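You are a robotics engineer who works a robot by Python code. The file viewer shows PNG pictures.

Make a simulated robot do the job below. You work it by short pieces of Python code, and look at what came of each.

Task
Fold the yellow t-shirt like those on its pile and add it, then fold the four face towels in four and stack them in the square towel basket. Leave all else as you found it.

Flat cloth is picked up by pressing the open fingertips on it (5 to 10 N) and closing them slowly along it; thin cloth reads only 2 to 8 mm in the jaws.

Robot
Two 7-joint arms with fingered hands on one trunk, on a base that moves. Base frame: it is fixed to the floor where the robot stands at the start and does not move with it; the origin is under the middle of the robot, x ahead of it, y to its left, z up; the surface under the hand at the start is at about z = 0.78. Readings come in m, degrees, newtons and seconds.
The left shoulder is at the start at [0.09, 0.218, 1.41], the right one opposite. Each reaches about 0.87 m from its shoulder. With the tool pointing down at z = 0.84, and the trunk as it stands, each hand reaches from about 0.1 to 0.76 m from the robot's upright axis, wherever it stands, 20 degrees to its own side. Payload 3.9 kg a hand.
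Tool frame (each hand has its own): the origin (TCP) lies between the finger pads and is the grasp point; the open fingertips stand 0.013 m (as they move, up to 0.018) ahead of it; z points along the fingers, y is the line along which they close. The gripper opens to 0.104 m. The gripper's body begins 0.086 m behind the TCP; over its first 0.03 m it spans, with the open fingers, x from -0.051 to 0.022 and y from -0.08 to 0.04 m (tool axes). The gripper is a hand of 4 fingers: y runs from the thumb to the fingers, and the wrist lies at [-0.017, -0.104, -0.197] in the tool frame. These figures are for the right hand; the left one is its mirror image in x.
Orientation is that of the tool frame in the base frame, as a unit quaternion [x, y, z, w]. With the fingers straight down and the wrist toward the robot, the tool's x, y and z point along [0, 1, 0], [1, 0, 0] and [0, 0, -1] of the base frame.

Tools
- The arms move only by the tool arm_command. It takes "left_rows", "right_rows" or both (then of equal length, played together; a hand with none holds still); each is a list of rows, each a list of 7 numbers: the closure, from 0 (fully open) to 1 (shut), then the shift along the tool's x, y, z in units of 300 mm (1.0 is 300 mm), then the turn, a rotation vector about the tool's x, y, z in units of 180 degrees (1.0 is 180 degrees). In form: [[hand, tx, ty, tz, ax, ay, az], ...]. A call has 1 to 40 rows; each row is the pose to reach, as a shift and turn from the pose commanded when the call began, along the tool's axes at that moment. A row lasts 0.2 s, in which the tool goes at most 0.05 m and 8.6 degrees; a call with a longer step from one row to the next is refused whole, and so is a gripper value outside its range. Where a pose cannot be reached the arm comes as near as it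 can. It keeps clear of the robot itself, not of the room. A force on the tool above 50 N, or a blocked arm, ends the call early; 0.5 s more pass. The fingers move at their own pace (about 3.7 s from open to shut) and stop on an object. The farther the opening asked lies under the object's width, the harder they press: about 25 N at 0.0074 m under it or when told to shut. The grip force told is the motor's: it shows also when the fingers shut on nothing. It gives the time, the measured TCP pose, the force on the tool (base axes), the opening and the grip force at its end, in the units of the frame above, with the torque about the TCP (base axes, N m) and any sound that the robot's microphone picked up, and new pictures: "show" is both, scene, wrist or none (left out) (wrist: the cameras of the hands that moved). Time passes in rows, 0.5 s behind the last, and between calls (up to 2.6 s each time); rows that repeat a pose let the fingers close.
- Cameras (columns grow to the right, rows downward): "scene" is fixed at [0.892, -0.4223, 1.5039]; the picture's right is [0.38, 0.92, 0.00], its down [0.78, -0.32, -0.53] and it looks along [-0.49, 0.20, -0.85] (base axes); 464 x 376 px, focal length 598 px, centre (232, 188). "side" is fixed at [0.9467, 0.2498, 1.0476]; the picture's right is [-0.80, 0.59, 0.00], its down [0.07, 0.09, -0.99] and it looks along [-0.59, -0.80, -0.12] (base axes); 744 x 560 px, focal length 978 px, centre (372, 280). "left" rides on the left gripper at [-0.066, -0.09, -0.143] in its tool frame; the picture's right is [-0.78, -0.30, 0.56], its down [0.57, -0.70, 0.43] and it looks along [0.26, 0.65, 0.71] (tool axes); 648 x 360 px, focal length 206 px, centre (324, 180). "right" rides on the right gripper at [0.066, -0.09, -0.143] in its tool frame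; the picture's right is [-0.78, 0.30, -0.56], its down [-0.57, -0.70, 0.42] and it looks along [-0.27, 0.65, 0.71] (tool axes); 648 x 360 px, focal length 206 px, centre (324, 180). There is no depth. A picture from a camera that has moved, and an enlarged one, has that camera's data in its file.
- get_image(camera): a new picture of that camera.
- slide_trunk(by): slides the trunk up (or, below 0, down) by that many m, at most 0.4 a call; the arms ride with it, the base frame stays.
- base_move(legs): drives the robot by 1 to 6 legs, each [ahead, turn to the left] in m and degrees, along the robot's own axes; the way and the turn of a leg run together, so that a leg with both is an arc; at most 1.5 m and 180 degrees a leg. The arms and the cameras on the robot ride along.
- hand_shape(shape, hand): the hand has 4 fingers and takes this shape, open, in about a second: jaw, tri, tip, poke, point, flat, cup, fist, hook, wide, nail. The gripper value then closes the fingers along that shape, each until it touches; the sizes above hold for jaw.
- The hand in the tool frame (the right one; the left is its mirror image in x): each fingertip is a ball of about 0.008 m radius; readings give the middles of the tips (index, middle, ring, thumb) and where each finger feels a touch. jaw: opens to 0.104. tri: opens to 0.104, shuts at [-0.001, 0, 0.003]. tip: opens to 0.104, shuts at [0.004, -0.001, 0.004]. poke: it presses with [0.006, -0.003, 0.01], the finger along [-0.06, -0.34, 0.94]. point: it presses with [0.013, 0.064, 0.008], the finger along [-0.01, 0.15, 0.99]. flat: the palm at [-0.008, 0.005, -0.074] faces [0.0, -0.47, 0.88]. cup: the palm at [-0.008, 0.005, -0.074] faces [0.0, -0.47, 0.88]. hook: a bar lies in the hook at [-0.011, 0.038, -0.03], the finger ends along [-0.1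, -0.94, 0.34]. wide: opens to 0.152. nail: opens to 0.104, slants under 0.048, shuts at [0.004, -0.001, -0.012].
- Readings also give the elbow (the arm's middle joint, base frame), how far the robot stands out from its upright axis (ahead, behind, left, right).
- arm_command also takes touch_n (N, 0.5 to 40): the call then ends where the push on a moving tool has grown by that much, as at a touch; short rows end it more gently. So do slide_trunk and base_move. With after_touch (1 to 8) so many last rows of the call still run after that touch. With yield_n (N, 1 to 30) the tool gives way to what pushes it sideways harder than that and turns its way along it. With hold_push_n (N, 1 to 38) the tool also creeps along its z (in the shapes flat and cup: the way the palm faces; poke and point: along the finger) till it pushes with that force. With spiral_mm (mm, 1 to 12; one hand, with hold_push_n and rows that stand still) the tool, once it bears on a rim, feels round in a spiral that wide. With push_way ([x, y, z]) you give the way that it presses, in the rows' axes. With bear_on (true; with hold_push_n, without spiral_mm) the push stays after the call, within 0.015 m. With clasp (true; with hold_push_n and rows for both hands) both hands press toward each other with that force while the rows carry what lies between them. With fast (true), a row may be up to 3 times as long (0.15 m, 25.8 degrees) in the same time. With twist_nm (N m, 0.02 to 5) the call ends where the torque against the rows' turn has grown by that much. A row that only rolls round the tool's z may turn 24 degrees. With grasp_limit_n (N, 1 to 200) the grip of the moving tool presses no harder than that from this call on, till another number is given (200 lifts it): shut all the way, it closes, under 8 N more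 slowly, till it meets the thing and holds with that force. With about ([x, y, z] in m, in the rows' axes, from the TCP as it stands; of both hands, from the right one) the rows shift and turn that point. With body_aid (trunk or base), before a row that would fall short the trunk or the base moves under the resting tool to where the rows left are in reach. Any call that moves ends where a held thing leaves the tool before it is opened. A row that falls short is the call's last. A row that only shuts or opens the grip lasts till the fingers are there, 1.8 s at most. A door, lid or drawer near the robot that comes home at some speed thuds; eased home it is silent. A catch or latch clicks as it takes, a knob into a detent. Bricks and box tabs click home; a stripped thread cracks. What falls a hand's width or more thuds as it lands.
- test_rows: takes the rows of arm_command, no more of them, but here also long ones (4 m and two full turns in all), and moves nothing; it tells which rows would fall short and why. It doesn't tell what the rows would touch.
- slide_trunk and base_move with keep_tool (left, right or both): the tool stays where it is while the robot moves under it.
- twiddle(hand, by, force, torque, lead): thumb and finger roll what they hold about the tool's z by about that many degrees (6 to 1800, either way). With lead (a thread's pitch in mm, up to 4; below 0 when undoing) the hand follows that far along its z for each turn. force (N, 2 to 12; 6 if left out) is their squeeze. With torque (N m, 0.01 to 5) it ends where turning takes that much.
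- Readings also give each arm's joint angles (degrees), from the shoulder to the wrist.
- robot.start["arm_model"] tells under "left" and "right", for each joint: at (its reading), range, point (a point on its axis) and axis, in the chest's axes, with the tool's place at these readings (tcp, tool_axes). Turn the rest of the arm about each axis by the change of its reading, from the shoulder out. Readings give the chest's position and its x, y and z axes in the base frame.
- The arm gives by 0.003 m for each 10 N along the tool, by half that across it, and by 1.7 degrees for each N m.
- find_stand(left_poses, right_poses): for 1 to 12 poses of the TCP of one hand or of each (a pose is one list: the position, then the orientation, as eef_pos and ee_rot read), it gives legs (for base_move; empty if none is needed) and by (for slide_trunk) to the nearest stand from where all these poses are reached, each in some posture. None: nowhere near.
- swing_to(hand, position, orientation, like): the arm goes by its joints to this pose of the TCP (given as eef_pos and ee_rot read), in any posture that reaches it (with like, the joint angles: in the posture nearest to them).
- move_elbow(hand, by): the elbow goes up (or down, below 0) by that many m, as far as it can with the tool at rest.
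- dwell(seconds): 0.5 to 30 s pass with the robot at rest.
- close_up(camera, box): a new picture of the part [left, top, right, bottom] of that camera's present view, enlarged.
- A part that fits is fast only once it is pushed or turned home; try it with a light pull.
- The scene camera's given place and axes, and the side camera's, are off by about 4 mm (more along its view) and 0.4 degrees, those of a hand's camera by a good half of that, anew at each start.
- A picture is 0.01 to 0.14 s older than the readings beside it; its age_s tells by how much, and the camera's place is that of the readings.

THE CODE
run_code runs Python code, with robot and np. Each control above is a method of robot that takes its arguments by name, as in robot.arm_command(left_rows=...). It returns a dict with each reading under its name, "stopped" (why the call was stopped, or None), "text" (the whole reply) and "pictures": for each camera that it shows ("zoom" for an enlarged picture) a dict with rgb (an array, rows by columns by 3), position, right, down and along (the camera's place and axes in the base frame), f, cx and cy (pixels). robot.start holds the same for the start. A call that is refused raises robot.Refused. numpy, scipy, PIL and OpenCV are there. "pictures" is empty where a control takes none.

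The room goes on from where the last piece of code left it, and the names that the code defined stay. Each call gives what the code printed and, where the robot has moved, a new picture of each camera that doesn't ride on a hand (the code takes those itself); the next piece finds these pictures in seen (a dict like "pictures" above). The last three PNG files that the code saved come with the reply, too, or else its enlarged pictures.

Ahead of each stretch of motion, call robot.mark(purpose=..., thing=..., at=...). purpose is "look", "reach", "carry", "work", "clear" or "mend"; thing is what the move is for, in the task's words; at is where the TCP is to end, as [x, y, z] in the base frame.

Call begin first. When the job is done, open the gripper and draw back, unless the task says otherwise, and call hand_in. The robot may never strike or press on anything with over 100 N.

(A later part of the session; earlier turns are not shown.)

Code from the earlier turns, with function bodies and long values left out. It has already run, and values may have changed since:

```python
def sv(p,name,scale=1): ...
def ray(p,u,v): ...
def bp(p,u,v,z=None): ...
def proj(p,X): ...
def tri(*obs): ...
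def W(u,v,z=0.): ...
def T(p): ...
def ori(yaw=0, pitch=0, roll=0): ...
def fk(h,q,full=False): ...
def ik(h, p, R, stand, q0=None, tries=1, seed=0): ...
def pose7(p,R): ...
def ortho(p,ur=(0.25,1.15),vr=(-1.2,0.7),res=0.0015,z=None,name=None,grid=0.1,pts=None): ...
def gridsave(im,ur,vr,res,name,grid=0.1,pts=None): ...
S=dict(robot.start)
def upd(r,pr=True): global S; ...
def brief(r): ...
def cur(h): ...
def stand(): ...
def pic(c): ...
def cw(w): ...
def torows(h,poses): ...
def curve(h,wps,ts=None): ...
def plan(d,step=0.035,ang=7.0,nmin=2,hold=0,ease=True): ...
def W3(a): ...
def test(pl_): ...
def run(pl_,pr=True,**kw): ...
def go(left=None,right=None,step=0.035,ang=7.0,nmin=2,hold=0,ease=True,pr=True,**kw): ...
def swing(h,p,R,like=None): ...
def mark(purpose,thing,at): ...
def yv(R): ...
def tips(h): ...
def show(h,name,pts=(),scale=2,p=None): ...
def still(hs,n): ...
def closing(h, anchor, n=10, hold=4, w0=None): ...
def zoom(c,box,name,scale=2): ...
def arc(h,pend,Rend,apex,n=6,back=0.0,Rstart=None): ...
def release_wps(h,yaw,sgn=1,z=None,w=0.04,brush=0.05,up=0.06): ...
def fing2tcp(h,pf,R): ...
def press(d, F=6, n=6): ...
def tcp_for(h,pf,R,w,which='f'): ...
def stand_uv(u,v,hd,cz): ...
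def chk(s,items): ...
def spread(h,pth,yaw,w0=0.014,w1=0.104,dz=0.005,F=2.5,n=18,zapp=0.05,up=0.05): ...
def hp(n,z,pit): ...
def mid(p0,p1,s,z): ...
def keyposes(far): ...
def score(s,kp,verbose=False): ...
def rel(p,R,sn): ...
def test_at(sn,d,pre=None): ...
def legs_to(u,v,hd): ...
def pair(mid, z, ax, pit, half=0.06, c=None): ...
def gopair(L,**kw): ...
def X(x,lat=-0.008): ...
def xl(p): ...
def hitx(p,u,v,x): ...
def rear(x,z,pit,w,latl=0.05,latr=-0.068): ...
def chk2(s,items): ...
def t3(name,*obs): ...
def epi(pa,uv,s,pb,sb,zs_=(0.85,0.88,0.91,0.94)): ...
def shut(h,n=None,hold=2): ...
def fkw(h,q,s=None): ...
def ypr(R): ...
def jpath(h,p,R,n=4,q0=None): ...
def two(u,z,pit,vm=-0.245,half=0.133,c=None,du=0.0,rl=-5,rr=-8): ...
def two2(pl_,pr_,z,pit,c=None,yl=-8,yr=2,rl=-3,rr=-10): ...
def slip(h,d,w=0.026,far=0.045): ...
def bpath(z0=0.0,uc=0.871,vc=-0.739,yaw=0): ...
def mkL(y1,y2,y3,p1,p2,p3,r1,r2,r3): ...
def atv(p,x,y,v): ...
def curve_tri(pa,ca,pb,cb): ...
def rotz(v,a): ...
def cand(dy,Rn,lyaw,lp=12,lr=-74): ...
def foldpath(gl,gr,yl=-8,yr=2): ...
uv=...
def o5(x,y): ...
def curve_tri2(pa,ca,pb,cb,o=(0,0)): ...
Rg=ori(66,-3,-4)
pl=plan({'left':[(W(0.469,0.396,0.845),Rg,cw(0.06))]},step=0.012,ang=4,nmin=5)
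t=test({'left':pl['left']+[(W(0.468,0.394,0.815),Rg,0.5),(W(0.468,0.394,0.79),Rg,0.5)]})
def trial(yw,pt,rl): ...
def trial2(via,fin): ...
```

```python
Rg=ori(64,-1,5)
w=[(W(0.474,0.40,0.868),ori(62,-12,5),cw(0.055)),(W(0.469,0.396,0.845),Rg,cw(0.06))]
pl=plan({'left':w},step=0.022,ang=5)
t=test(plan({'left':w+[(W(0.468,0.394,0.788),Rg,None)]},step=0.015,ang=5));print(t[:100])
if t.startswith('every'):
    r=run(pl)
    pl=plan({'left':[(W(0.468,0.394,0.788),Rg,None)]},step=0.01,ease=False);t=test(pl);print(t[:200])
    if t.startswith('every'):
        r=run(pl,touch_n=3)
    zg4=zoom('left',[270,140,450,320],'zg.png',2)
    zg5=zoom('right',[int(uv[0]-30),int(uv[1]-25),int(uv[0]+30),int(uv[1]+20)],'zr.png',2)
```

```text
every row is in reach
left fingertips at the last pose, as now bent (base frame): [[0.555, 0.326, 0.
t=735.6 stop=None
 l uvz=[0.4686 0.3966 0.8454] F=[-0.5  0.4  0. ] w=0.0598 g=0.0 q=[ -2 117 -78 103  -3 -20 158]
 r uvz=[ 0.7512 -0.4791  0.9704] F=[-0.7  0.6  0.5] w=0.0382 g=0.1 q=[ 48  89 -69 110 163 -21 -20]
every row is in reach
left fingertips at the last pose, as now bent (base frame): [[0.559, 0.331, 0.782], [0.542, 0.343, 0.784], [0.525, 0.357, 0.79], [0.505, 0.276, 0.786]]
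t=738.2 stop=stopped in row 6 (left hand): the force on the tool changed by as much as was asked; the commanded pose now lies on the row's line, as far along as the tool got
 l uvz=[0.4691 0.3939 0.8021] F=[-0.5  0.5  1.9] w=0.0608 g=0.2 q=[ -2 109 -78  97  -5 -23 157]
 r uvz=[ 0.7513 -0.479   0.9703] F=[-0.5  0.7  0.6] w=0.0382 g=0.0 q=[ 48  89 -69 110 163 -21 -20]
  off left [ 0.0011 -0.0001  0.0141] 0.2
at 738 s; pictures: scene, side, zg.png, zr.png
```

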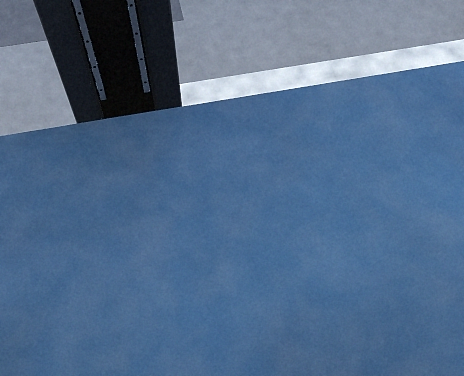

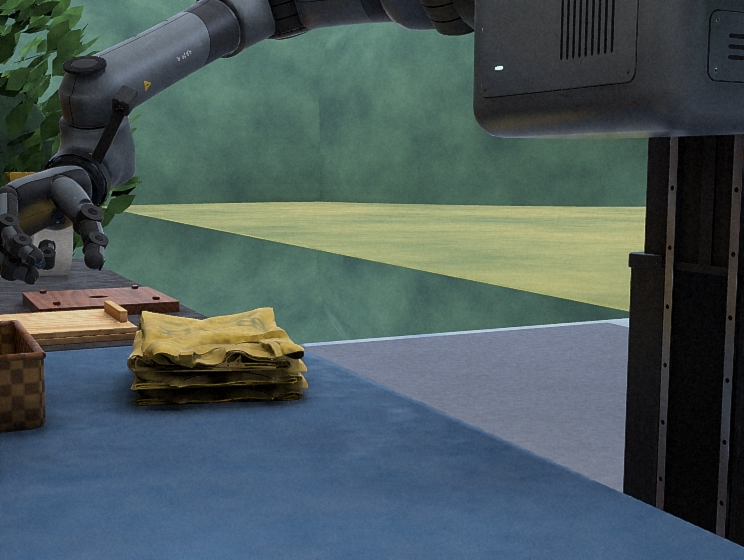

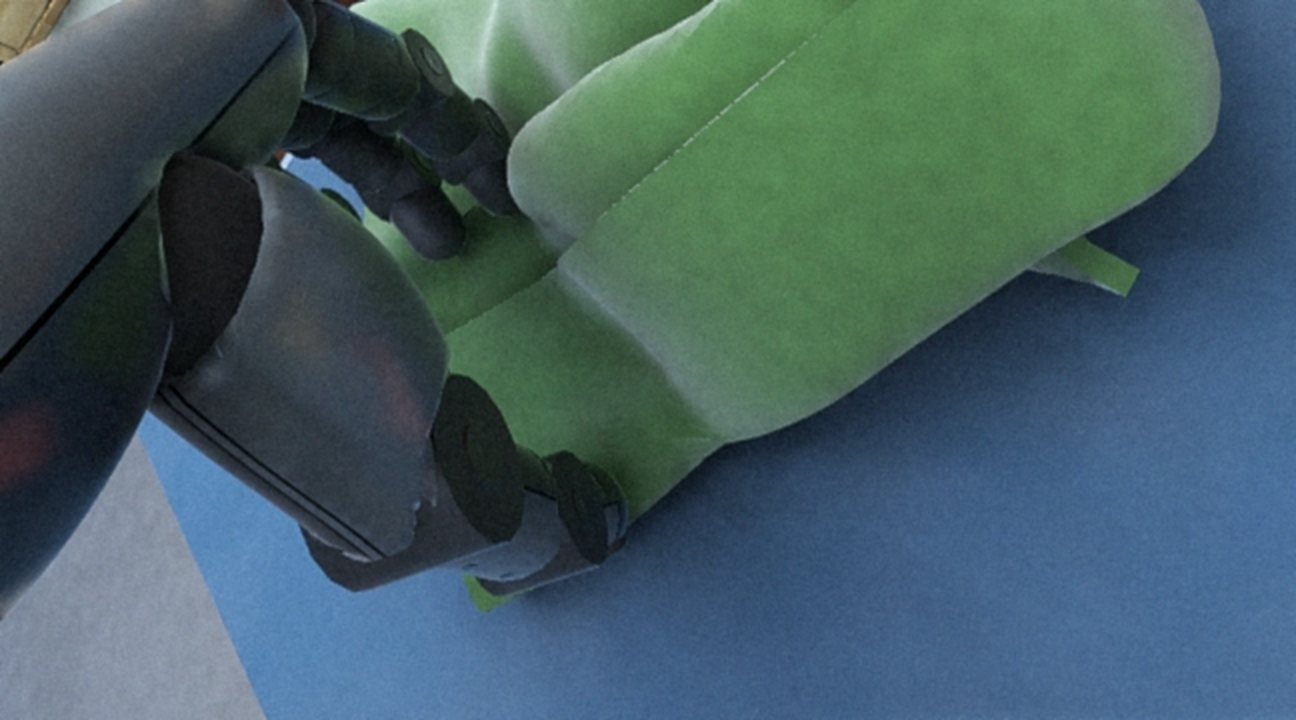

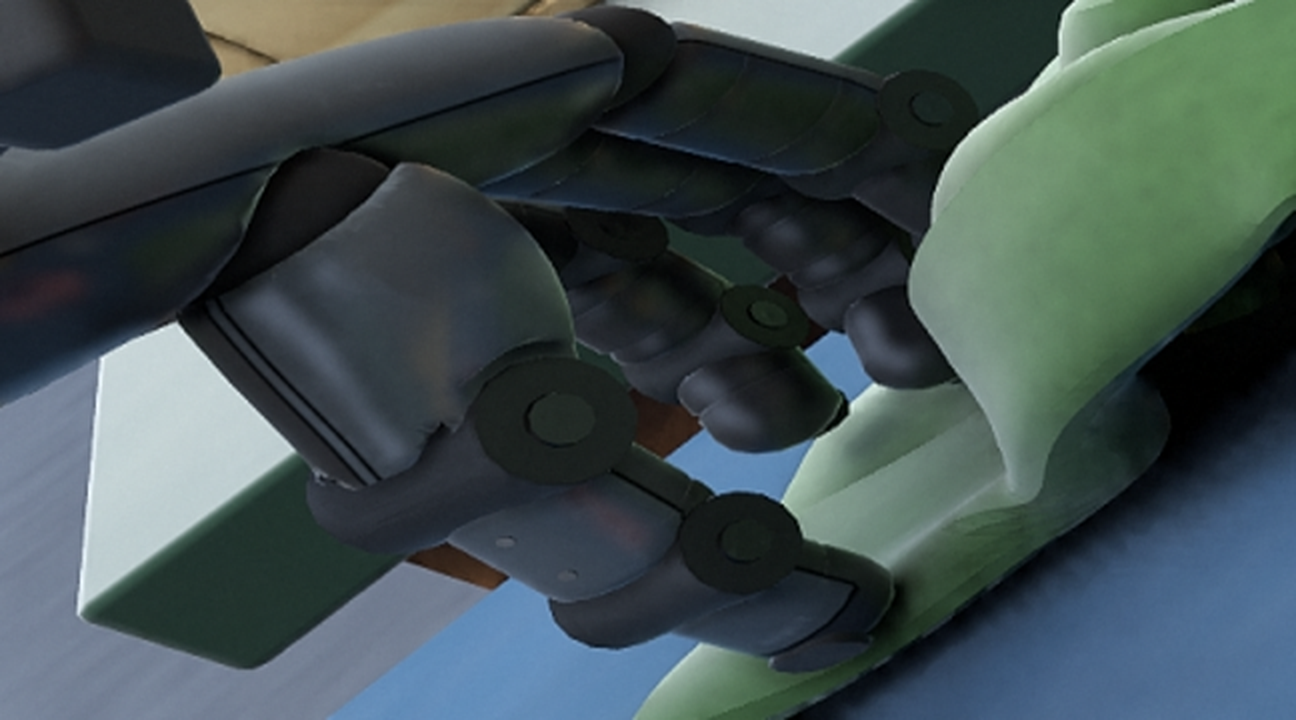

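```python
r=run({'left':still(['left'],2)['left']+closing('left',0.2,15,4)},hold_push_n=7)
print(r['left_fingertips'])
zg4=zoom('left',[270,140,450,320],'zg.png',2)
zg5=zoom('right',[int(uv[0]-30),int(uv[1]-25),int(uv[0]+30),int(uv[1]+20)],'zr.png',2)
```

```text
t=744.2 stop=None
 l uvz=[0.4705 0.3987 0.7997] F=[-1.2 -1.   6.8] w=0.0122 g=25.0 q=[ -2 108 -78  96  -5 -22 157]
 r uvz=[ 0.7509 -0.4806  0.9703] F=[-0.9  0.5  0.7] w=0.0382 g=0.0 q=[ 48  89 -69 110 163 -21 -20]
[[-0.0082, 0.0152, 0.004], [0.0104, 0.0163, 0.003], [0.0303, 0.0115, 0.0005], [0.0005, -0.0041, 0.001]]
at 744 s; pictures: scene, side, zg.png, zr.png
```

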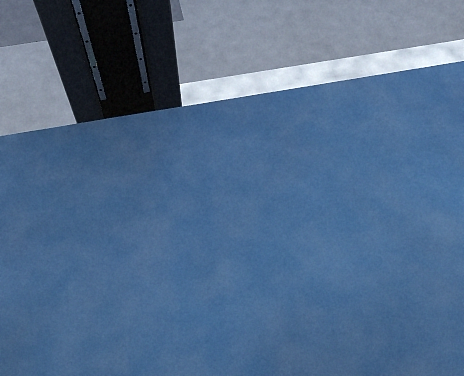

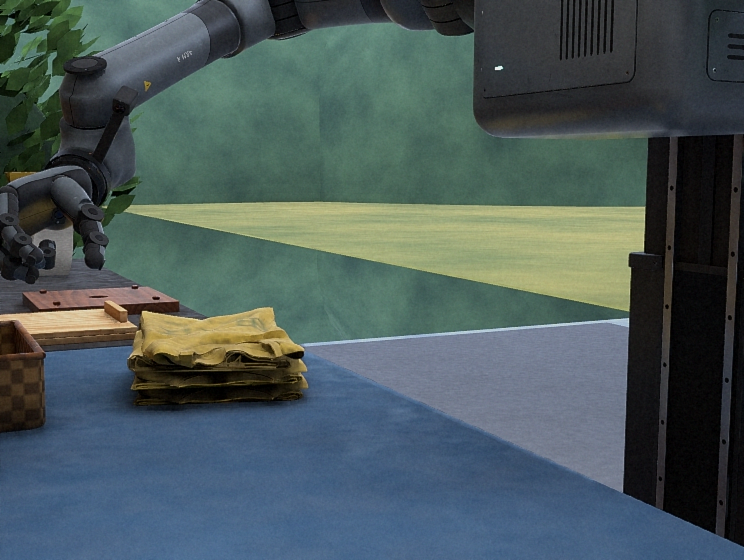

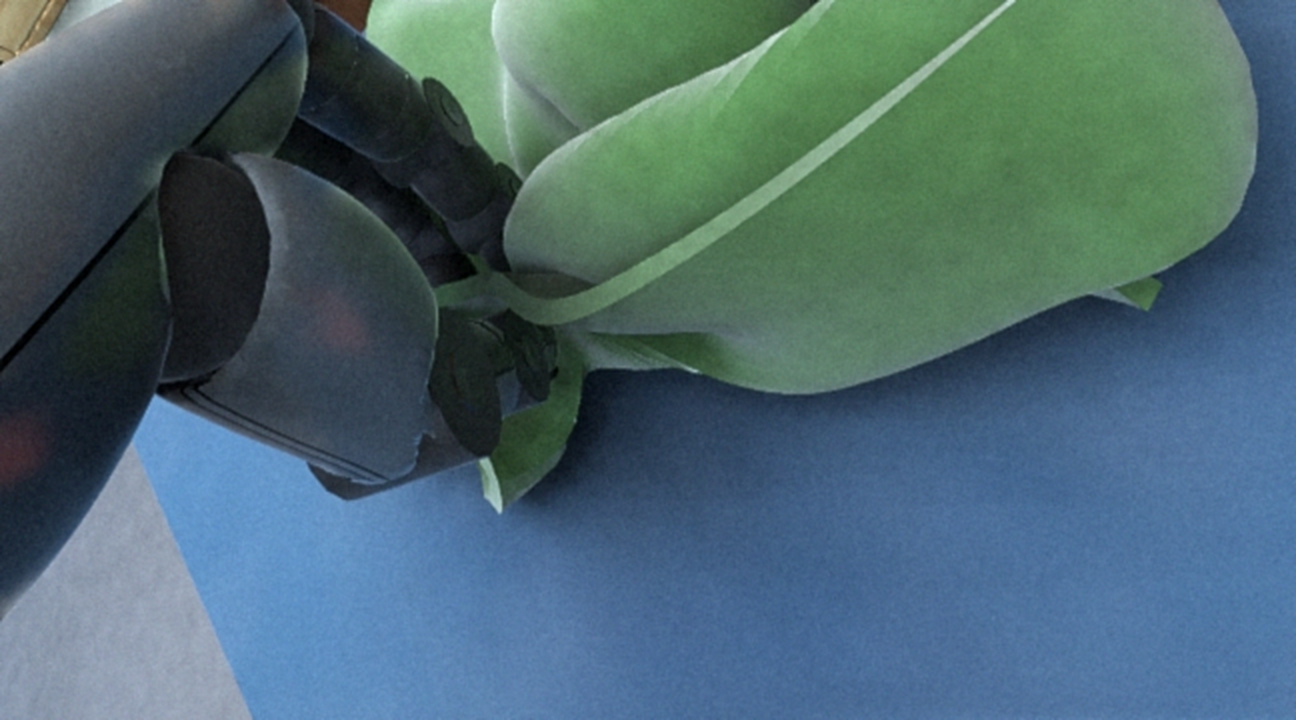

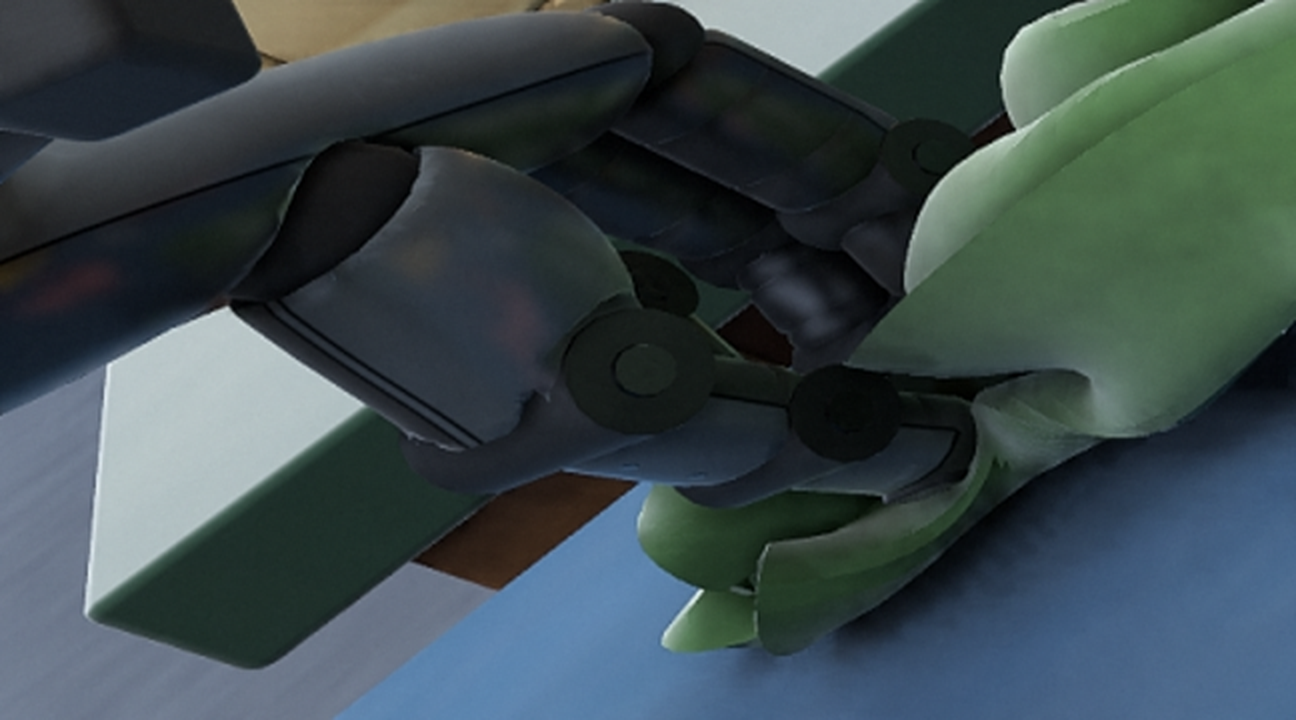

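```python
mark('carry','green face towel',W(0.66,-0.15,1.17))
pl=plan({'left':[(W(0.472,0.397,0.86),Rg,1.0),(W(0.55,0.33,1.0),ori(40,5,-8),None),(W(0.70,0.10,1.12),ori(15,24,-16),None),(W(0.816,-0.15,1.14),ori(0,30,-20),None)]},step=0.03,hold=1)
t=test(pl);print(len(pl['left']),t[:200])
if t.startswith('every'):
    r=run(pl)
    if not r['stopped'] and r['left_width']>0.0015:
        r=robot.slide_trunk(by=0.03);upd(r,False)
        r=robot.base_move(legs=[[-0.156,0]]);upd(r)
        print(stand(),np.round(T(np.r_[stand()[:2],0]),3))
```

```text
30 every row is in reach
left fingertips at the last pose, as now bent (base frame): [[0.791, -0.298, 1.144], [0.797, -0.281, 1.139], [0.798, -0.262, 1.134], [0.776, -0.287, 1.135]]
t=750.6 stop=None
 l uvz=[ 0.8176 -0.148   1.1367] F=[-0.6  0.2 -0.6] w=0.0086 g=25.1 q=[ 54  89 -67 134   7 -39 109]
 r uvz=[ 0.7514 -0.4794  0.9705] F=[-0.6  0.6  0.5] w=0.0382 g=0.1 q=[ 48  89 -69 110 163 -21 -20]
  off left [ 0.0016  0.002  -0.0033] 0.5
t=753.5 stop=None
 l uvz=[ 0.6553 -0.1497  1.1683] F=[-0.5 -0.1 -0.3] w=0.0086 g=25.5 q=[ 55  90 -68 134   6 -38 110]
 r uvz=[ 0.5894 -0.4813  1.0009] F=[-1.   0.7  0.5] w=0.0382 g=0.1 q=[ 48  89 -69 110 162 -21 -20]
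(0.0212, -0.3025, -9.8, 1.2776) [ 0.073 -0.294  0.   ]
at 754 s; pictures: scene, side
```

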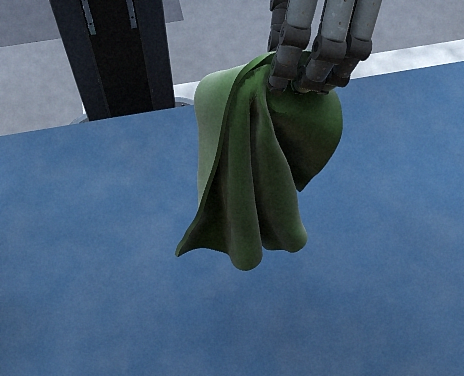

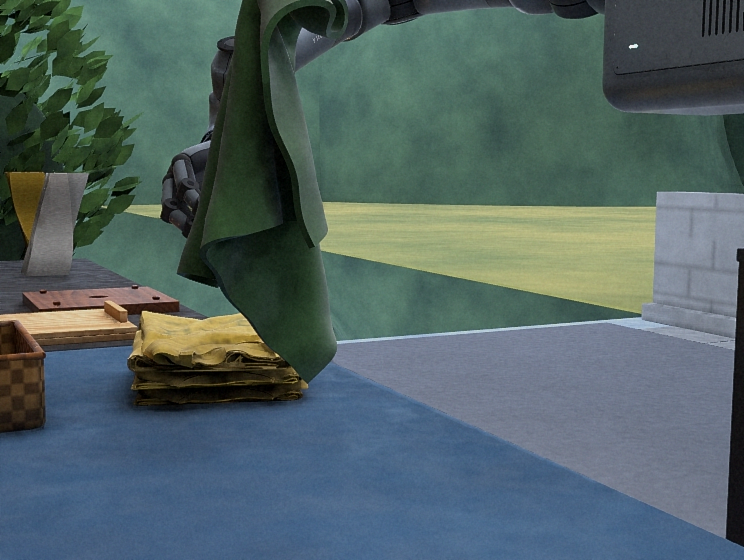

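```python
zs=zoom('scene',[190,50,390,340],'zs.png',2)
zr=zoom('right',[100,20,320,260],'zr.png',2)
zl=zoom('left',[270,180,450,360],'zl.png',2)
```

```text
at 756 s; pictures: zs.png, zr.png, zl.png
```

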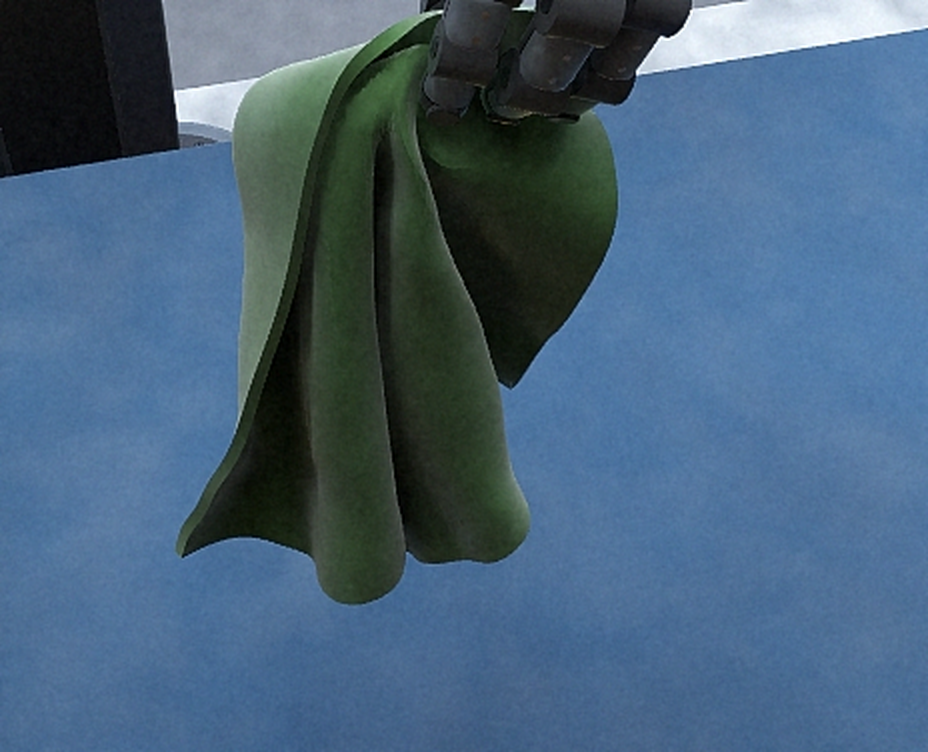

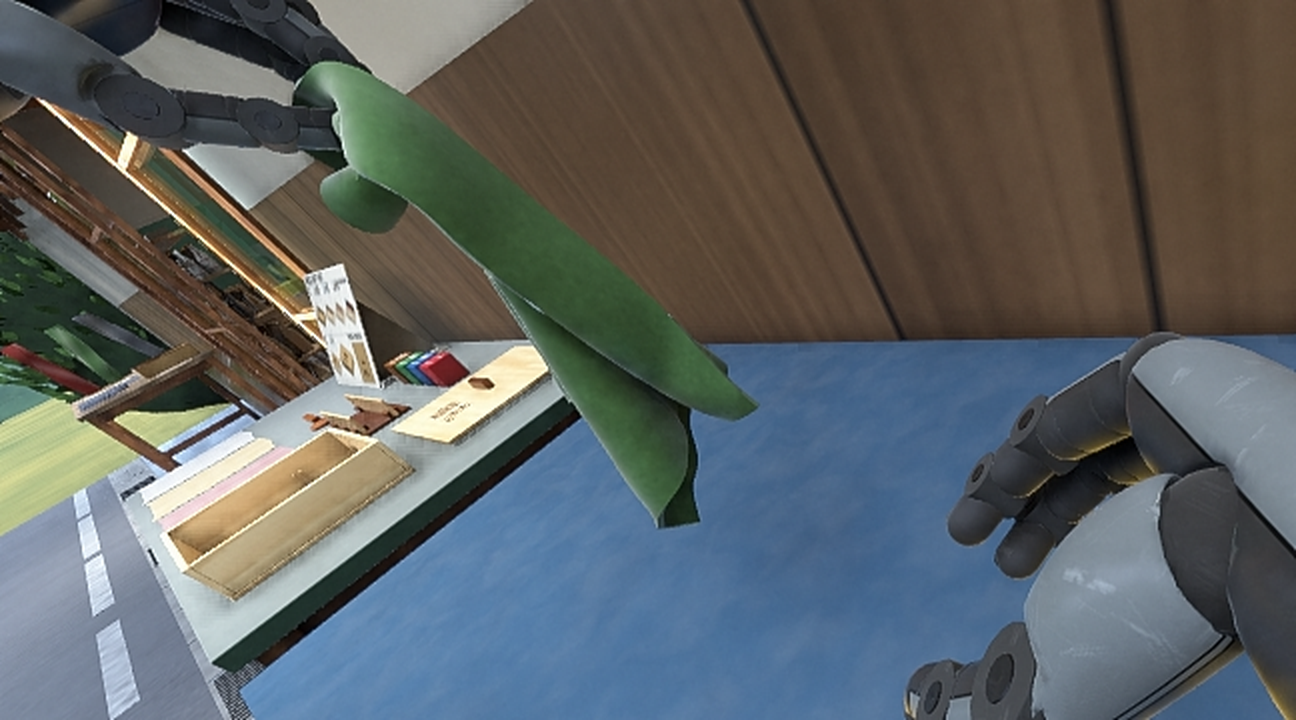

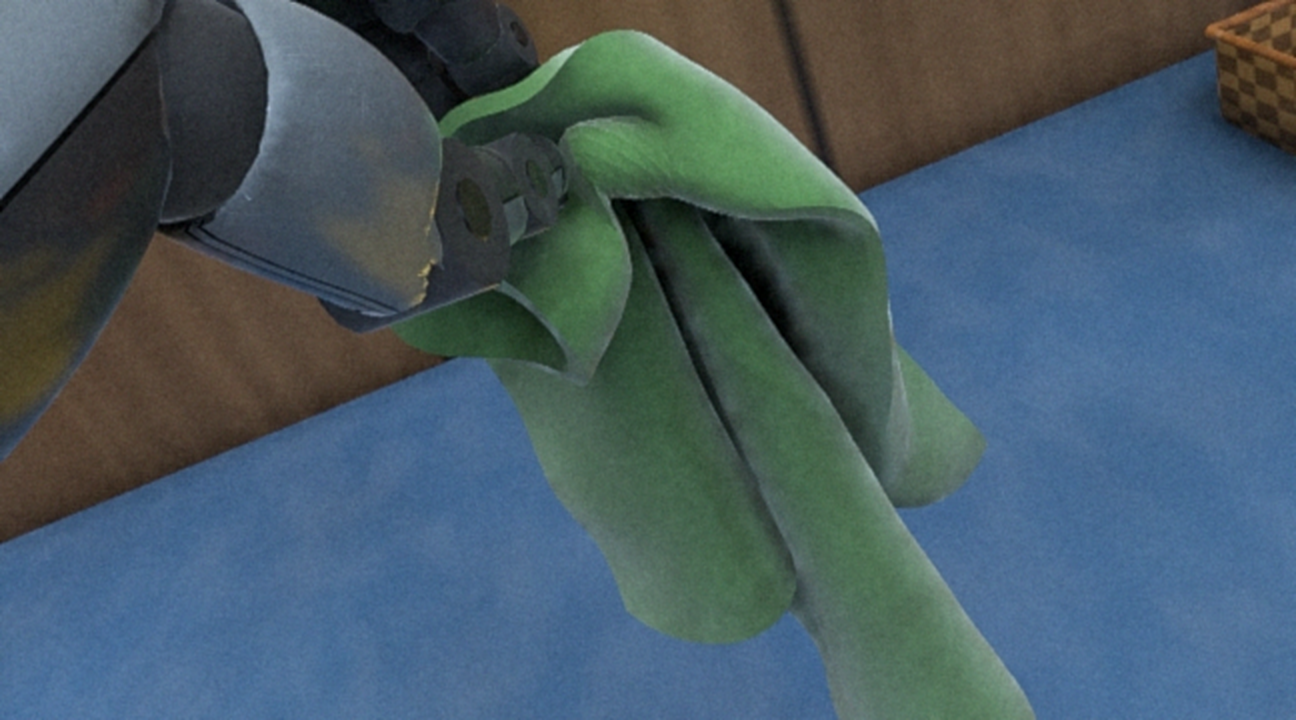

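```python
print(T(cur('left')[0]), T(cur('right')[0]))
```

```text
[ 0.65534683 -0.1496741   1.1683    ] [ 0.58942442 -0.48125893  1.0009    ]
at 756 s; pictures: none, as the robot has not moved
```

```python
ps_=pic('scene');pd_=pic('side');pr_=pic('right');pl_=pic('left')
sv(ps_,'a_scene.png',2);sv(pd_,'a_side.png',1.5);sv(pr_,'a_right.png',2)
```

```text
at 758 s; pictures: a_scene.png, a_side.png, a_right.png
```

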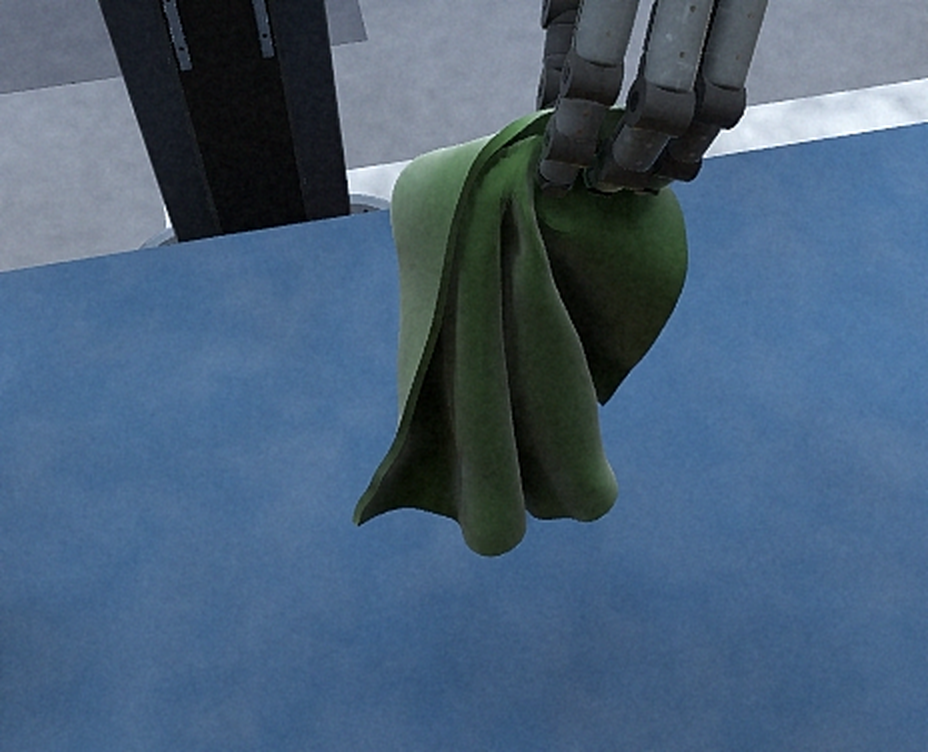

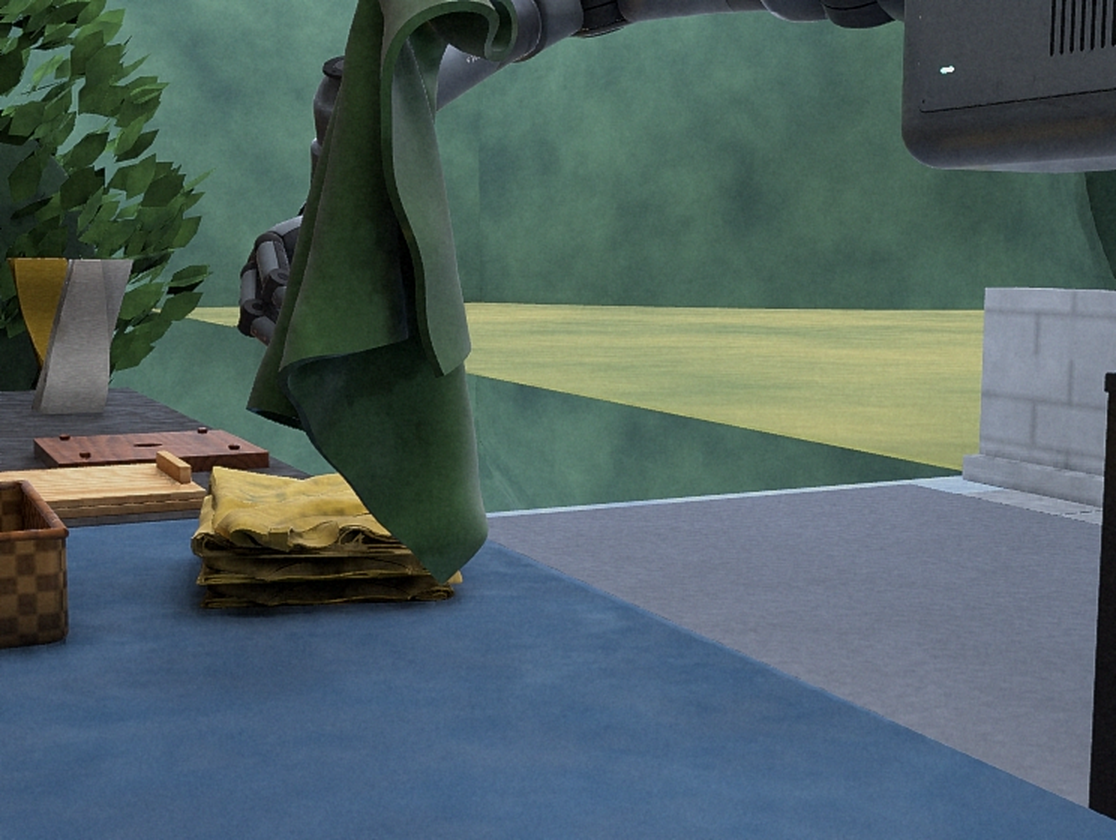

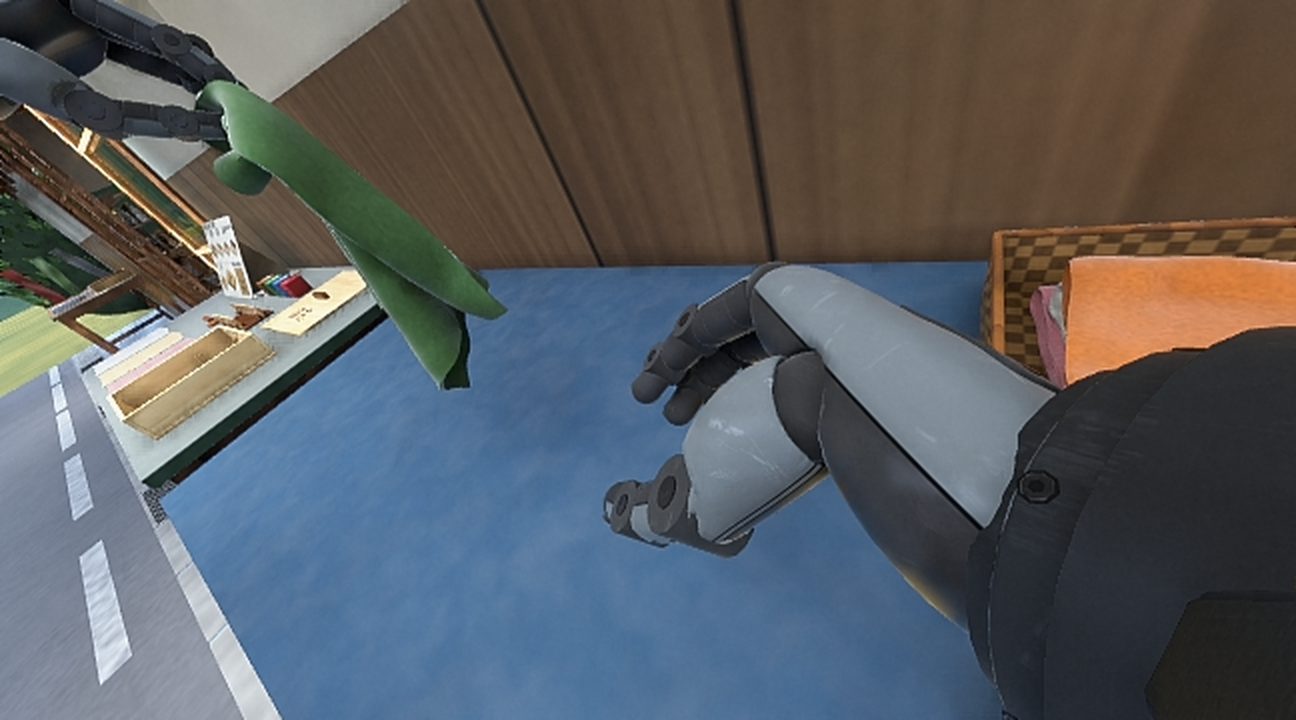

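```python
zs=zoom('scene',(150,170,290,290),'zs.png',2)
zr=zoom('right',(160,80,290,210),'zr.png',2)
zd=zoom('side',(140,170,300,310),'zd.png',1.5)
zl=pic('left');sv(zl,'zl.png',2)
print(zs['rgb'].shape,zr['rgb'].shape,zd['rgb'].shape)
C=t3('C',(ps_,358,524,2),(pd_,248,409,1.5),(pr_,506,312,2))
t3('C',(ps_,358,524,2),(pd_,248,409,1.5));t3('C',(ps_,358,524,2),(pr_,506,312,2));t3('C',(pd_,248,409,1.5),(pr_,506,312,2))
import os;os.utime('zs.png');os.utime('zr.png');os.utime('zl.png')
```

```text
(376, 464, 3) (360, 648, 3) (560, 744, 3)
C [ 0.706 -0.259  0.974] 15.4
C [ 0.708 -0.259  0.976] 12.0
C [ 0.699 -0.259  0.975] 2.3
C [ 0.713 -0.25   0.971] 8.2
at 759 s; pictures: zl.png, zr.png, zs.png
```

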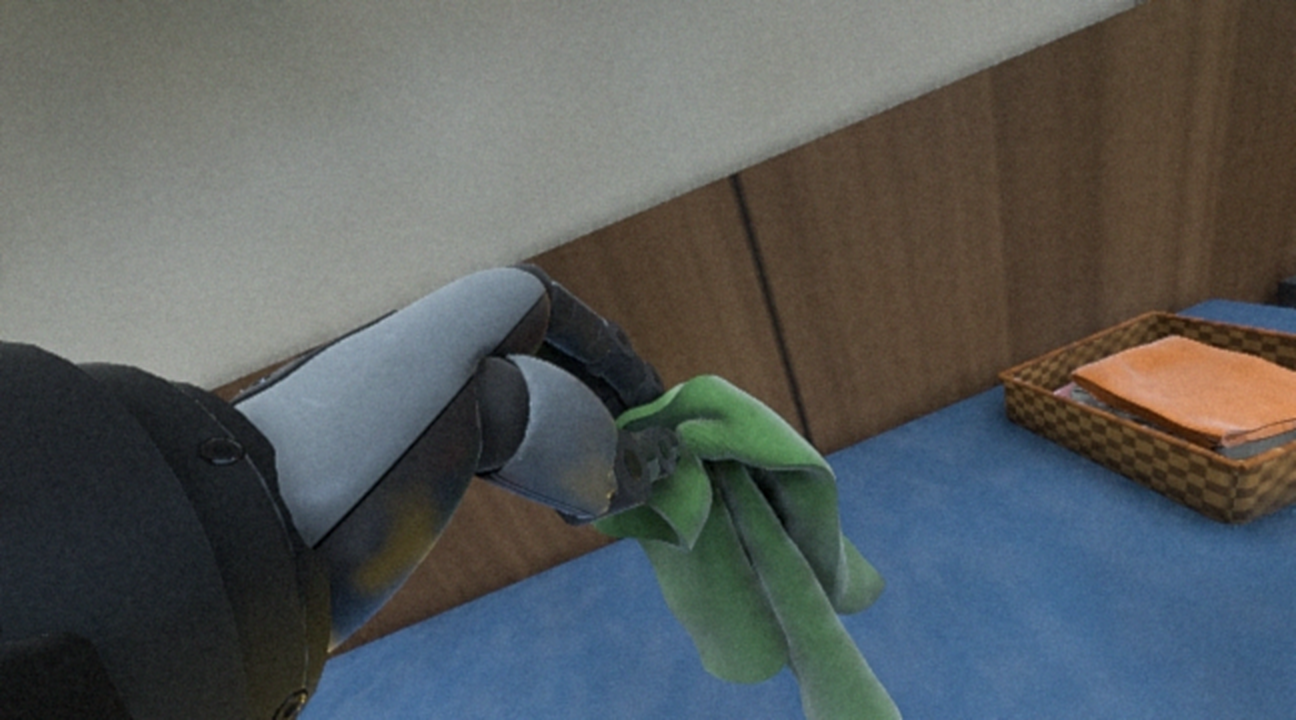

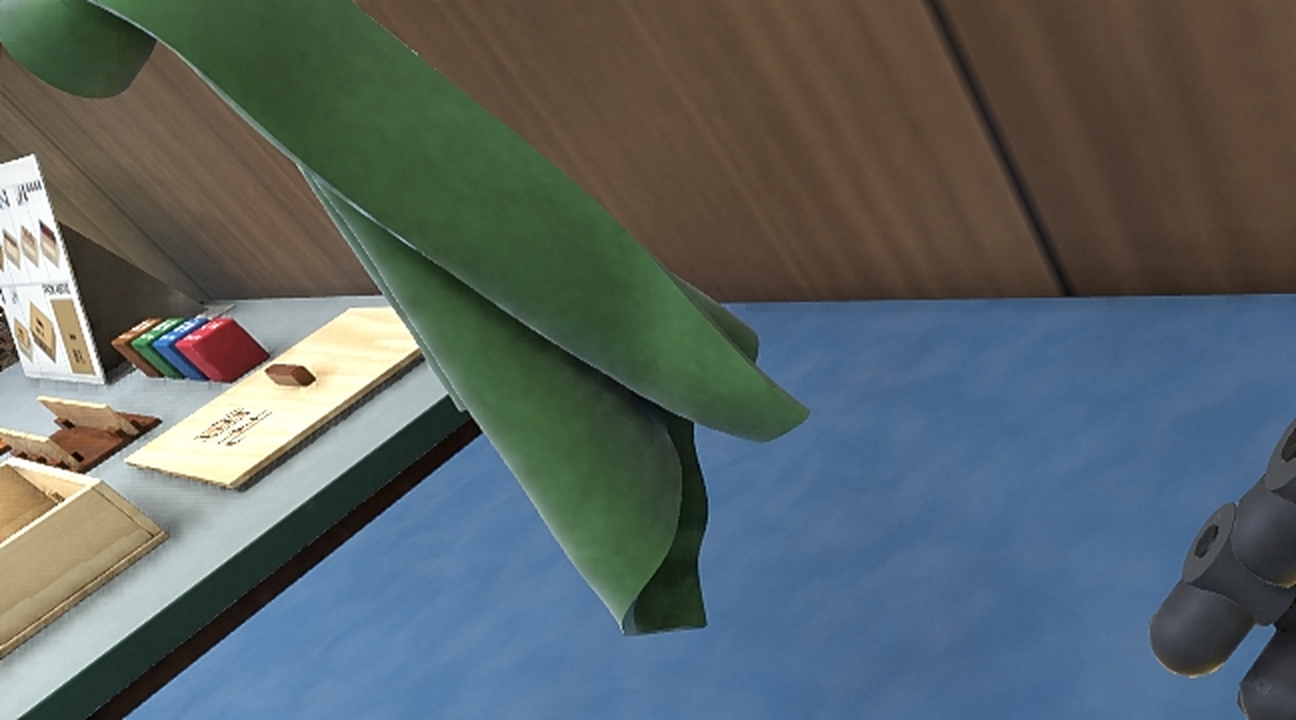

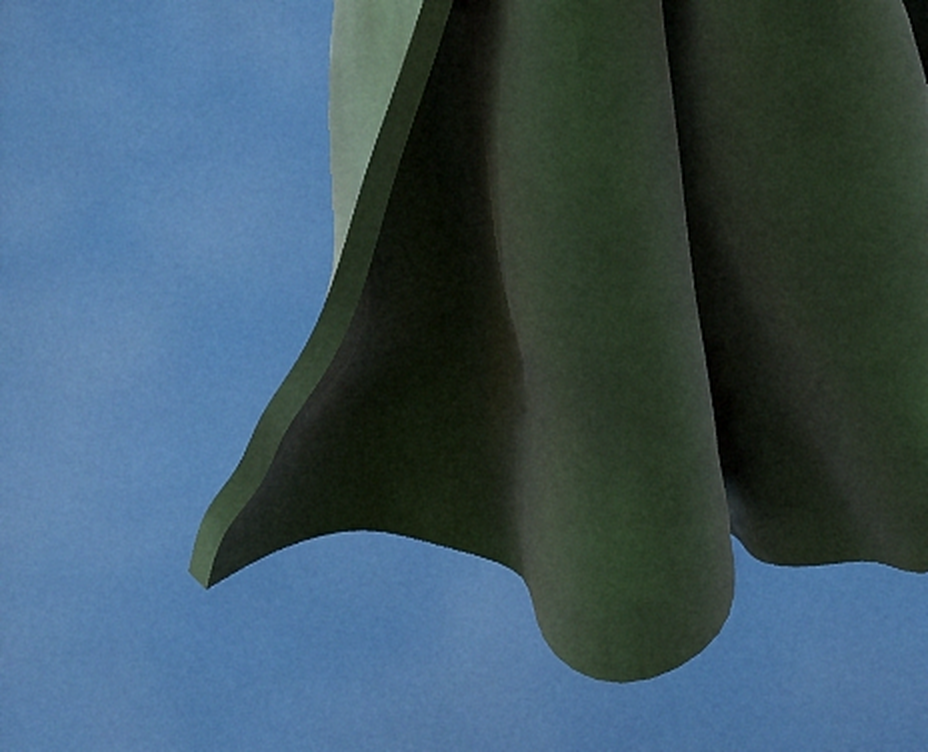

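View zd.png

```text
The path zd.png is not an absolute path, it should start with `/`. Maybe you meant /zd.png?
```

```python
print(os.getcwd())
C=t3('C',(zs,198,580,2),(zr,808,414,2))
C2=t3('C2',(zs,198,580,2),(zr,808,414,2),(zl,884,584,2))
C3=t3('C3',(zr,808,414,2),(zl,884,584,2))
os.utime('zd.png')
```

```text
/workdir/runs/start0
C [ 0.701 -0.26   0.977] 8.5
C2 [ 0.7   -0.256  0.973] 9.6
C3 [ 0.704 -0.254  0.969] 5.9
at 759 s; pictures: zd.png
```

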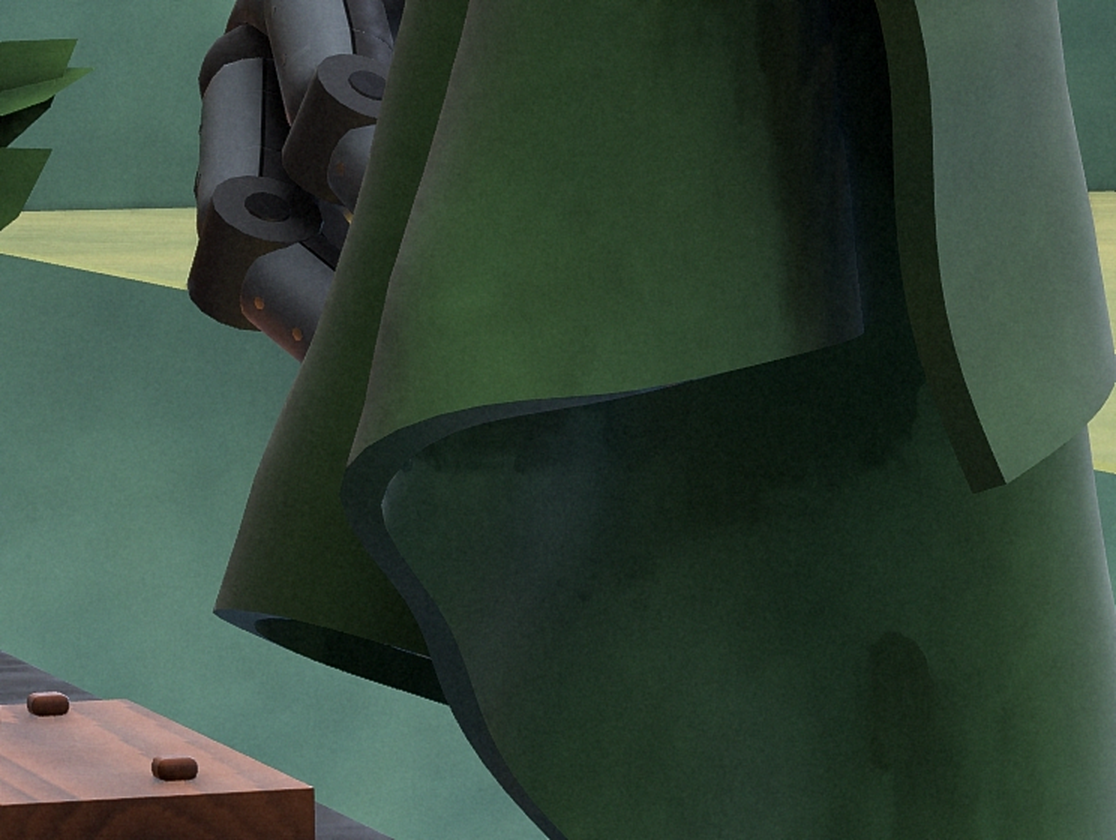

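```python
print('side edge');curve_tri(zs,[(198,575),(205,515),(262,420),(328,305),(375,150),(420,0)],zr,[(808,414),(750,360),(670,270),(500,130),(355,0)])
print('bottom edge');curve_tri(zs,[(205,588),(240,566),(280,548),(320,536),(360,530),(450,548),(520,572)],zr,[(808,416),(770,441),(700,425),(600,375),(450,280),(300,165)])
zl2=zoom('left',(370,220,490,340),'zl2.png',2)
```

```text
side edge
(198, 575) [ 0.702 -0.259  0.987] 0.5
(205, 515) [ 0.7   -0.256  1.001] 0.2
(262, 420) [ 0.701 -0.246  1.03 ] 0.4
(328, 305) [ 0.698 -0.235  1.054] 0.8
(375, 150) [ 0.693 -0.226  1.083] 0.7
(420, 0) [ 0.689 -0.218  1.111] 0.1
bottom edge
(205, 588) [ 0.699 -0.258  0.974] 0.2
(240, 566) [ 0.695 -0.252  0.972] 0.2
(280, 548) [ 0.693 -0.245  0.972] 0.1
(320, 536) [ 0.693 -0.239  0.973] 0.1
(360, 530) [ 0.694 -0.233  0.973] 0.1
(450, 548) [ 0.698 -0.219  0.97 ] 0.6
(520, 572) [ 0.703 -0.209  0.966] 0.5
at 759 s; pictures: zl2.png
```

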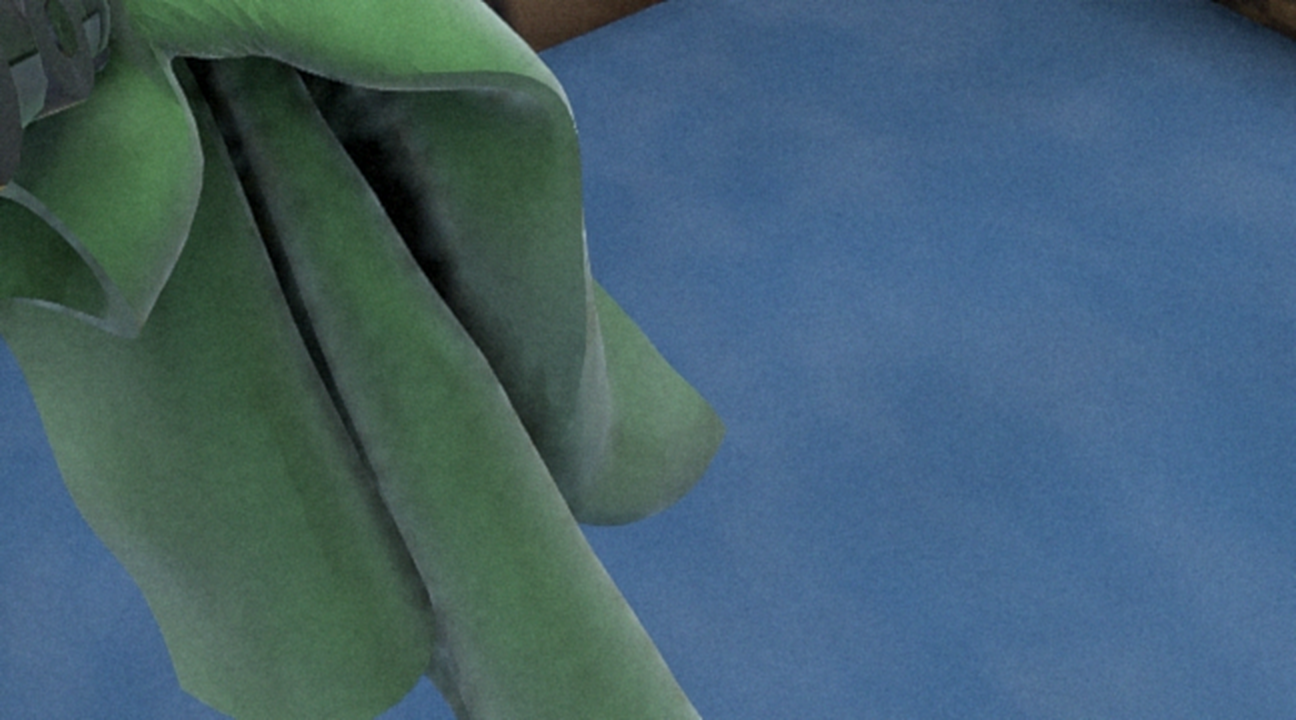

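```python
Rg=ori(12,0,72);G=W(0.695,-0.237,0.989);zt=Rg.apply([0,0,1]);pre=G-0.048*zt
print(T(pre))
p1=plan({'right':[(W(0.68,-0.38,1.02),ori(12,0,66),cw(0.04)),(pre,Rg,cw(0.04))]},step=0.03)
t=test(p1);print(t[:300])
if t.startswith('every'):
    mark('reach','green face towel',G)
    r=run(p1)
    zs=zoom('scene',(130,170,290,300),'zs.png',2);zr=zoom('right',(230,120,410,280),'zr.png',2);zl2=zoom('left',(370,220,510,350),'zl2.png',2)
```

```text
[ 0.70449132 -0.28165314  1.00383282]
every row is in reach
right fingertips at the last pose, as now bent (base frame): [[0.673, -0.393, 1.01], [0.675, -0.399, 0.991], [0.642, -0.461, 0.991], [0.619, -0.398, 1.002]]
t=761.0 stop=None
 l uvz=[ 0.6577 -0.1496  1.167 ] F=[-0.8  0.1 -0.8] w=0.0086 g=25.5 q=[ 55  90 -68 134   6 -38 110]
 r uvz=[ 0.7067 -0.2812  1.0031] F=[-0.9  0.3  0.6] w=0.0382 g=0.0 q=[ 48  47 -57  84 137 -22   4]
at 762 s; pictures: scene, side, zs.png, zr.png, zl2.png
```

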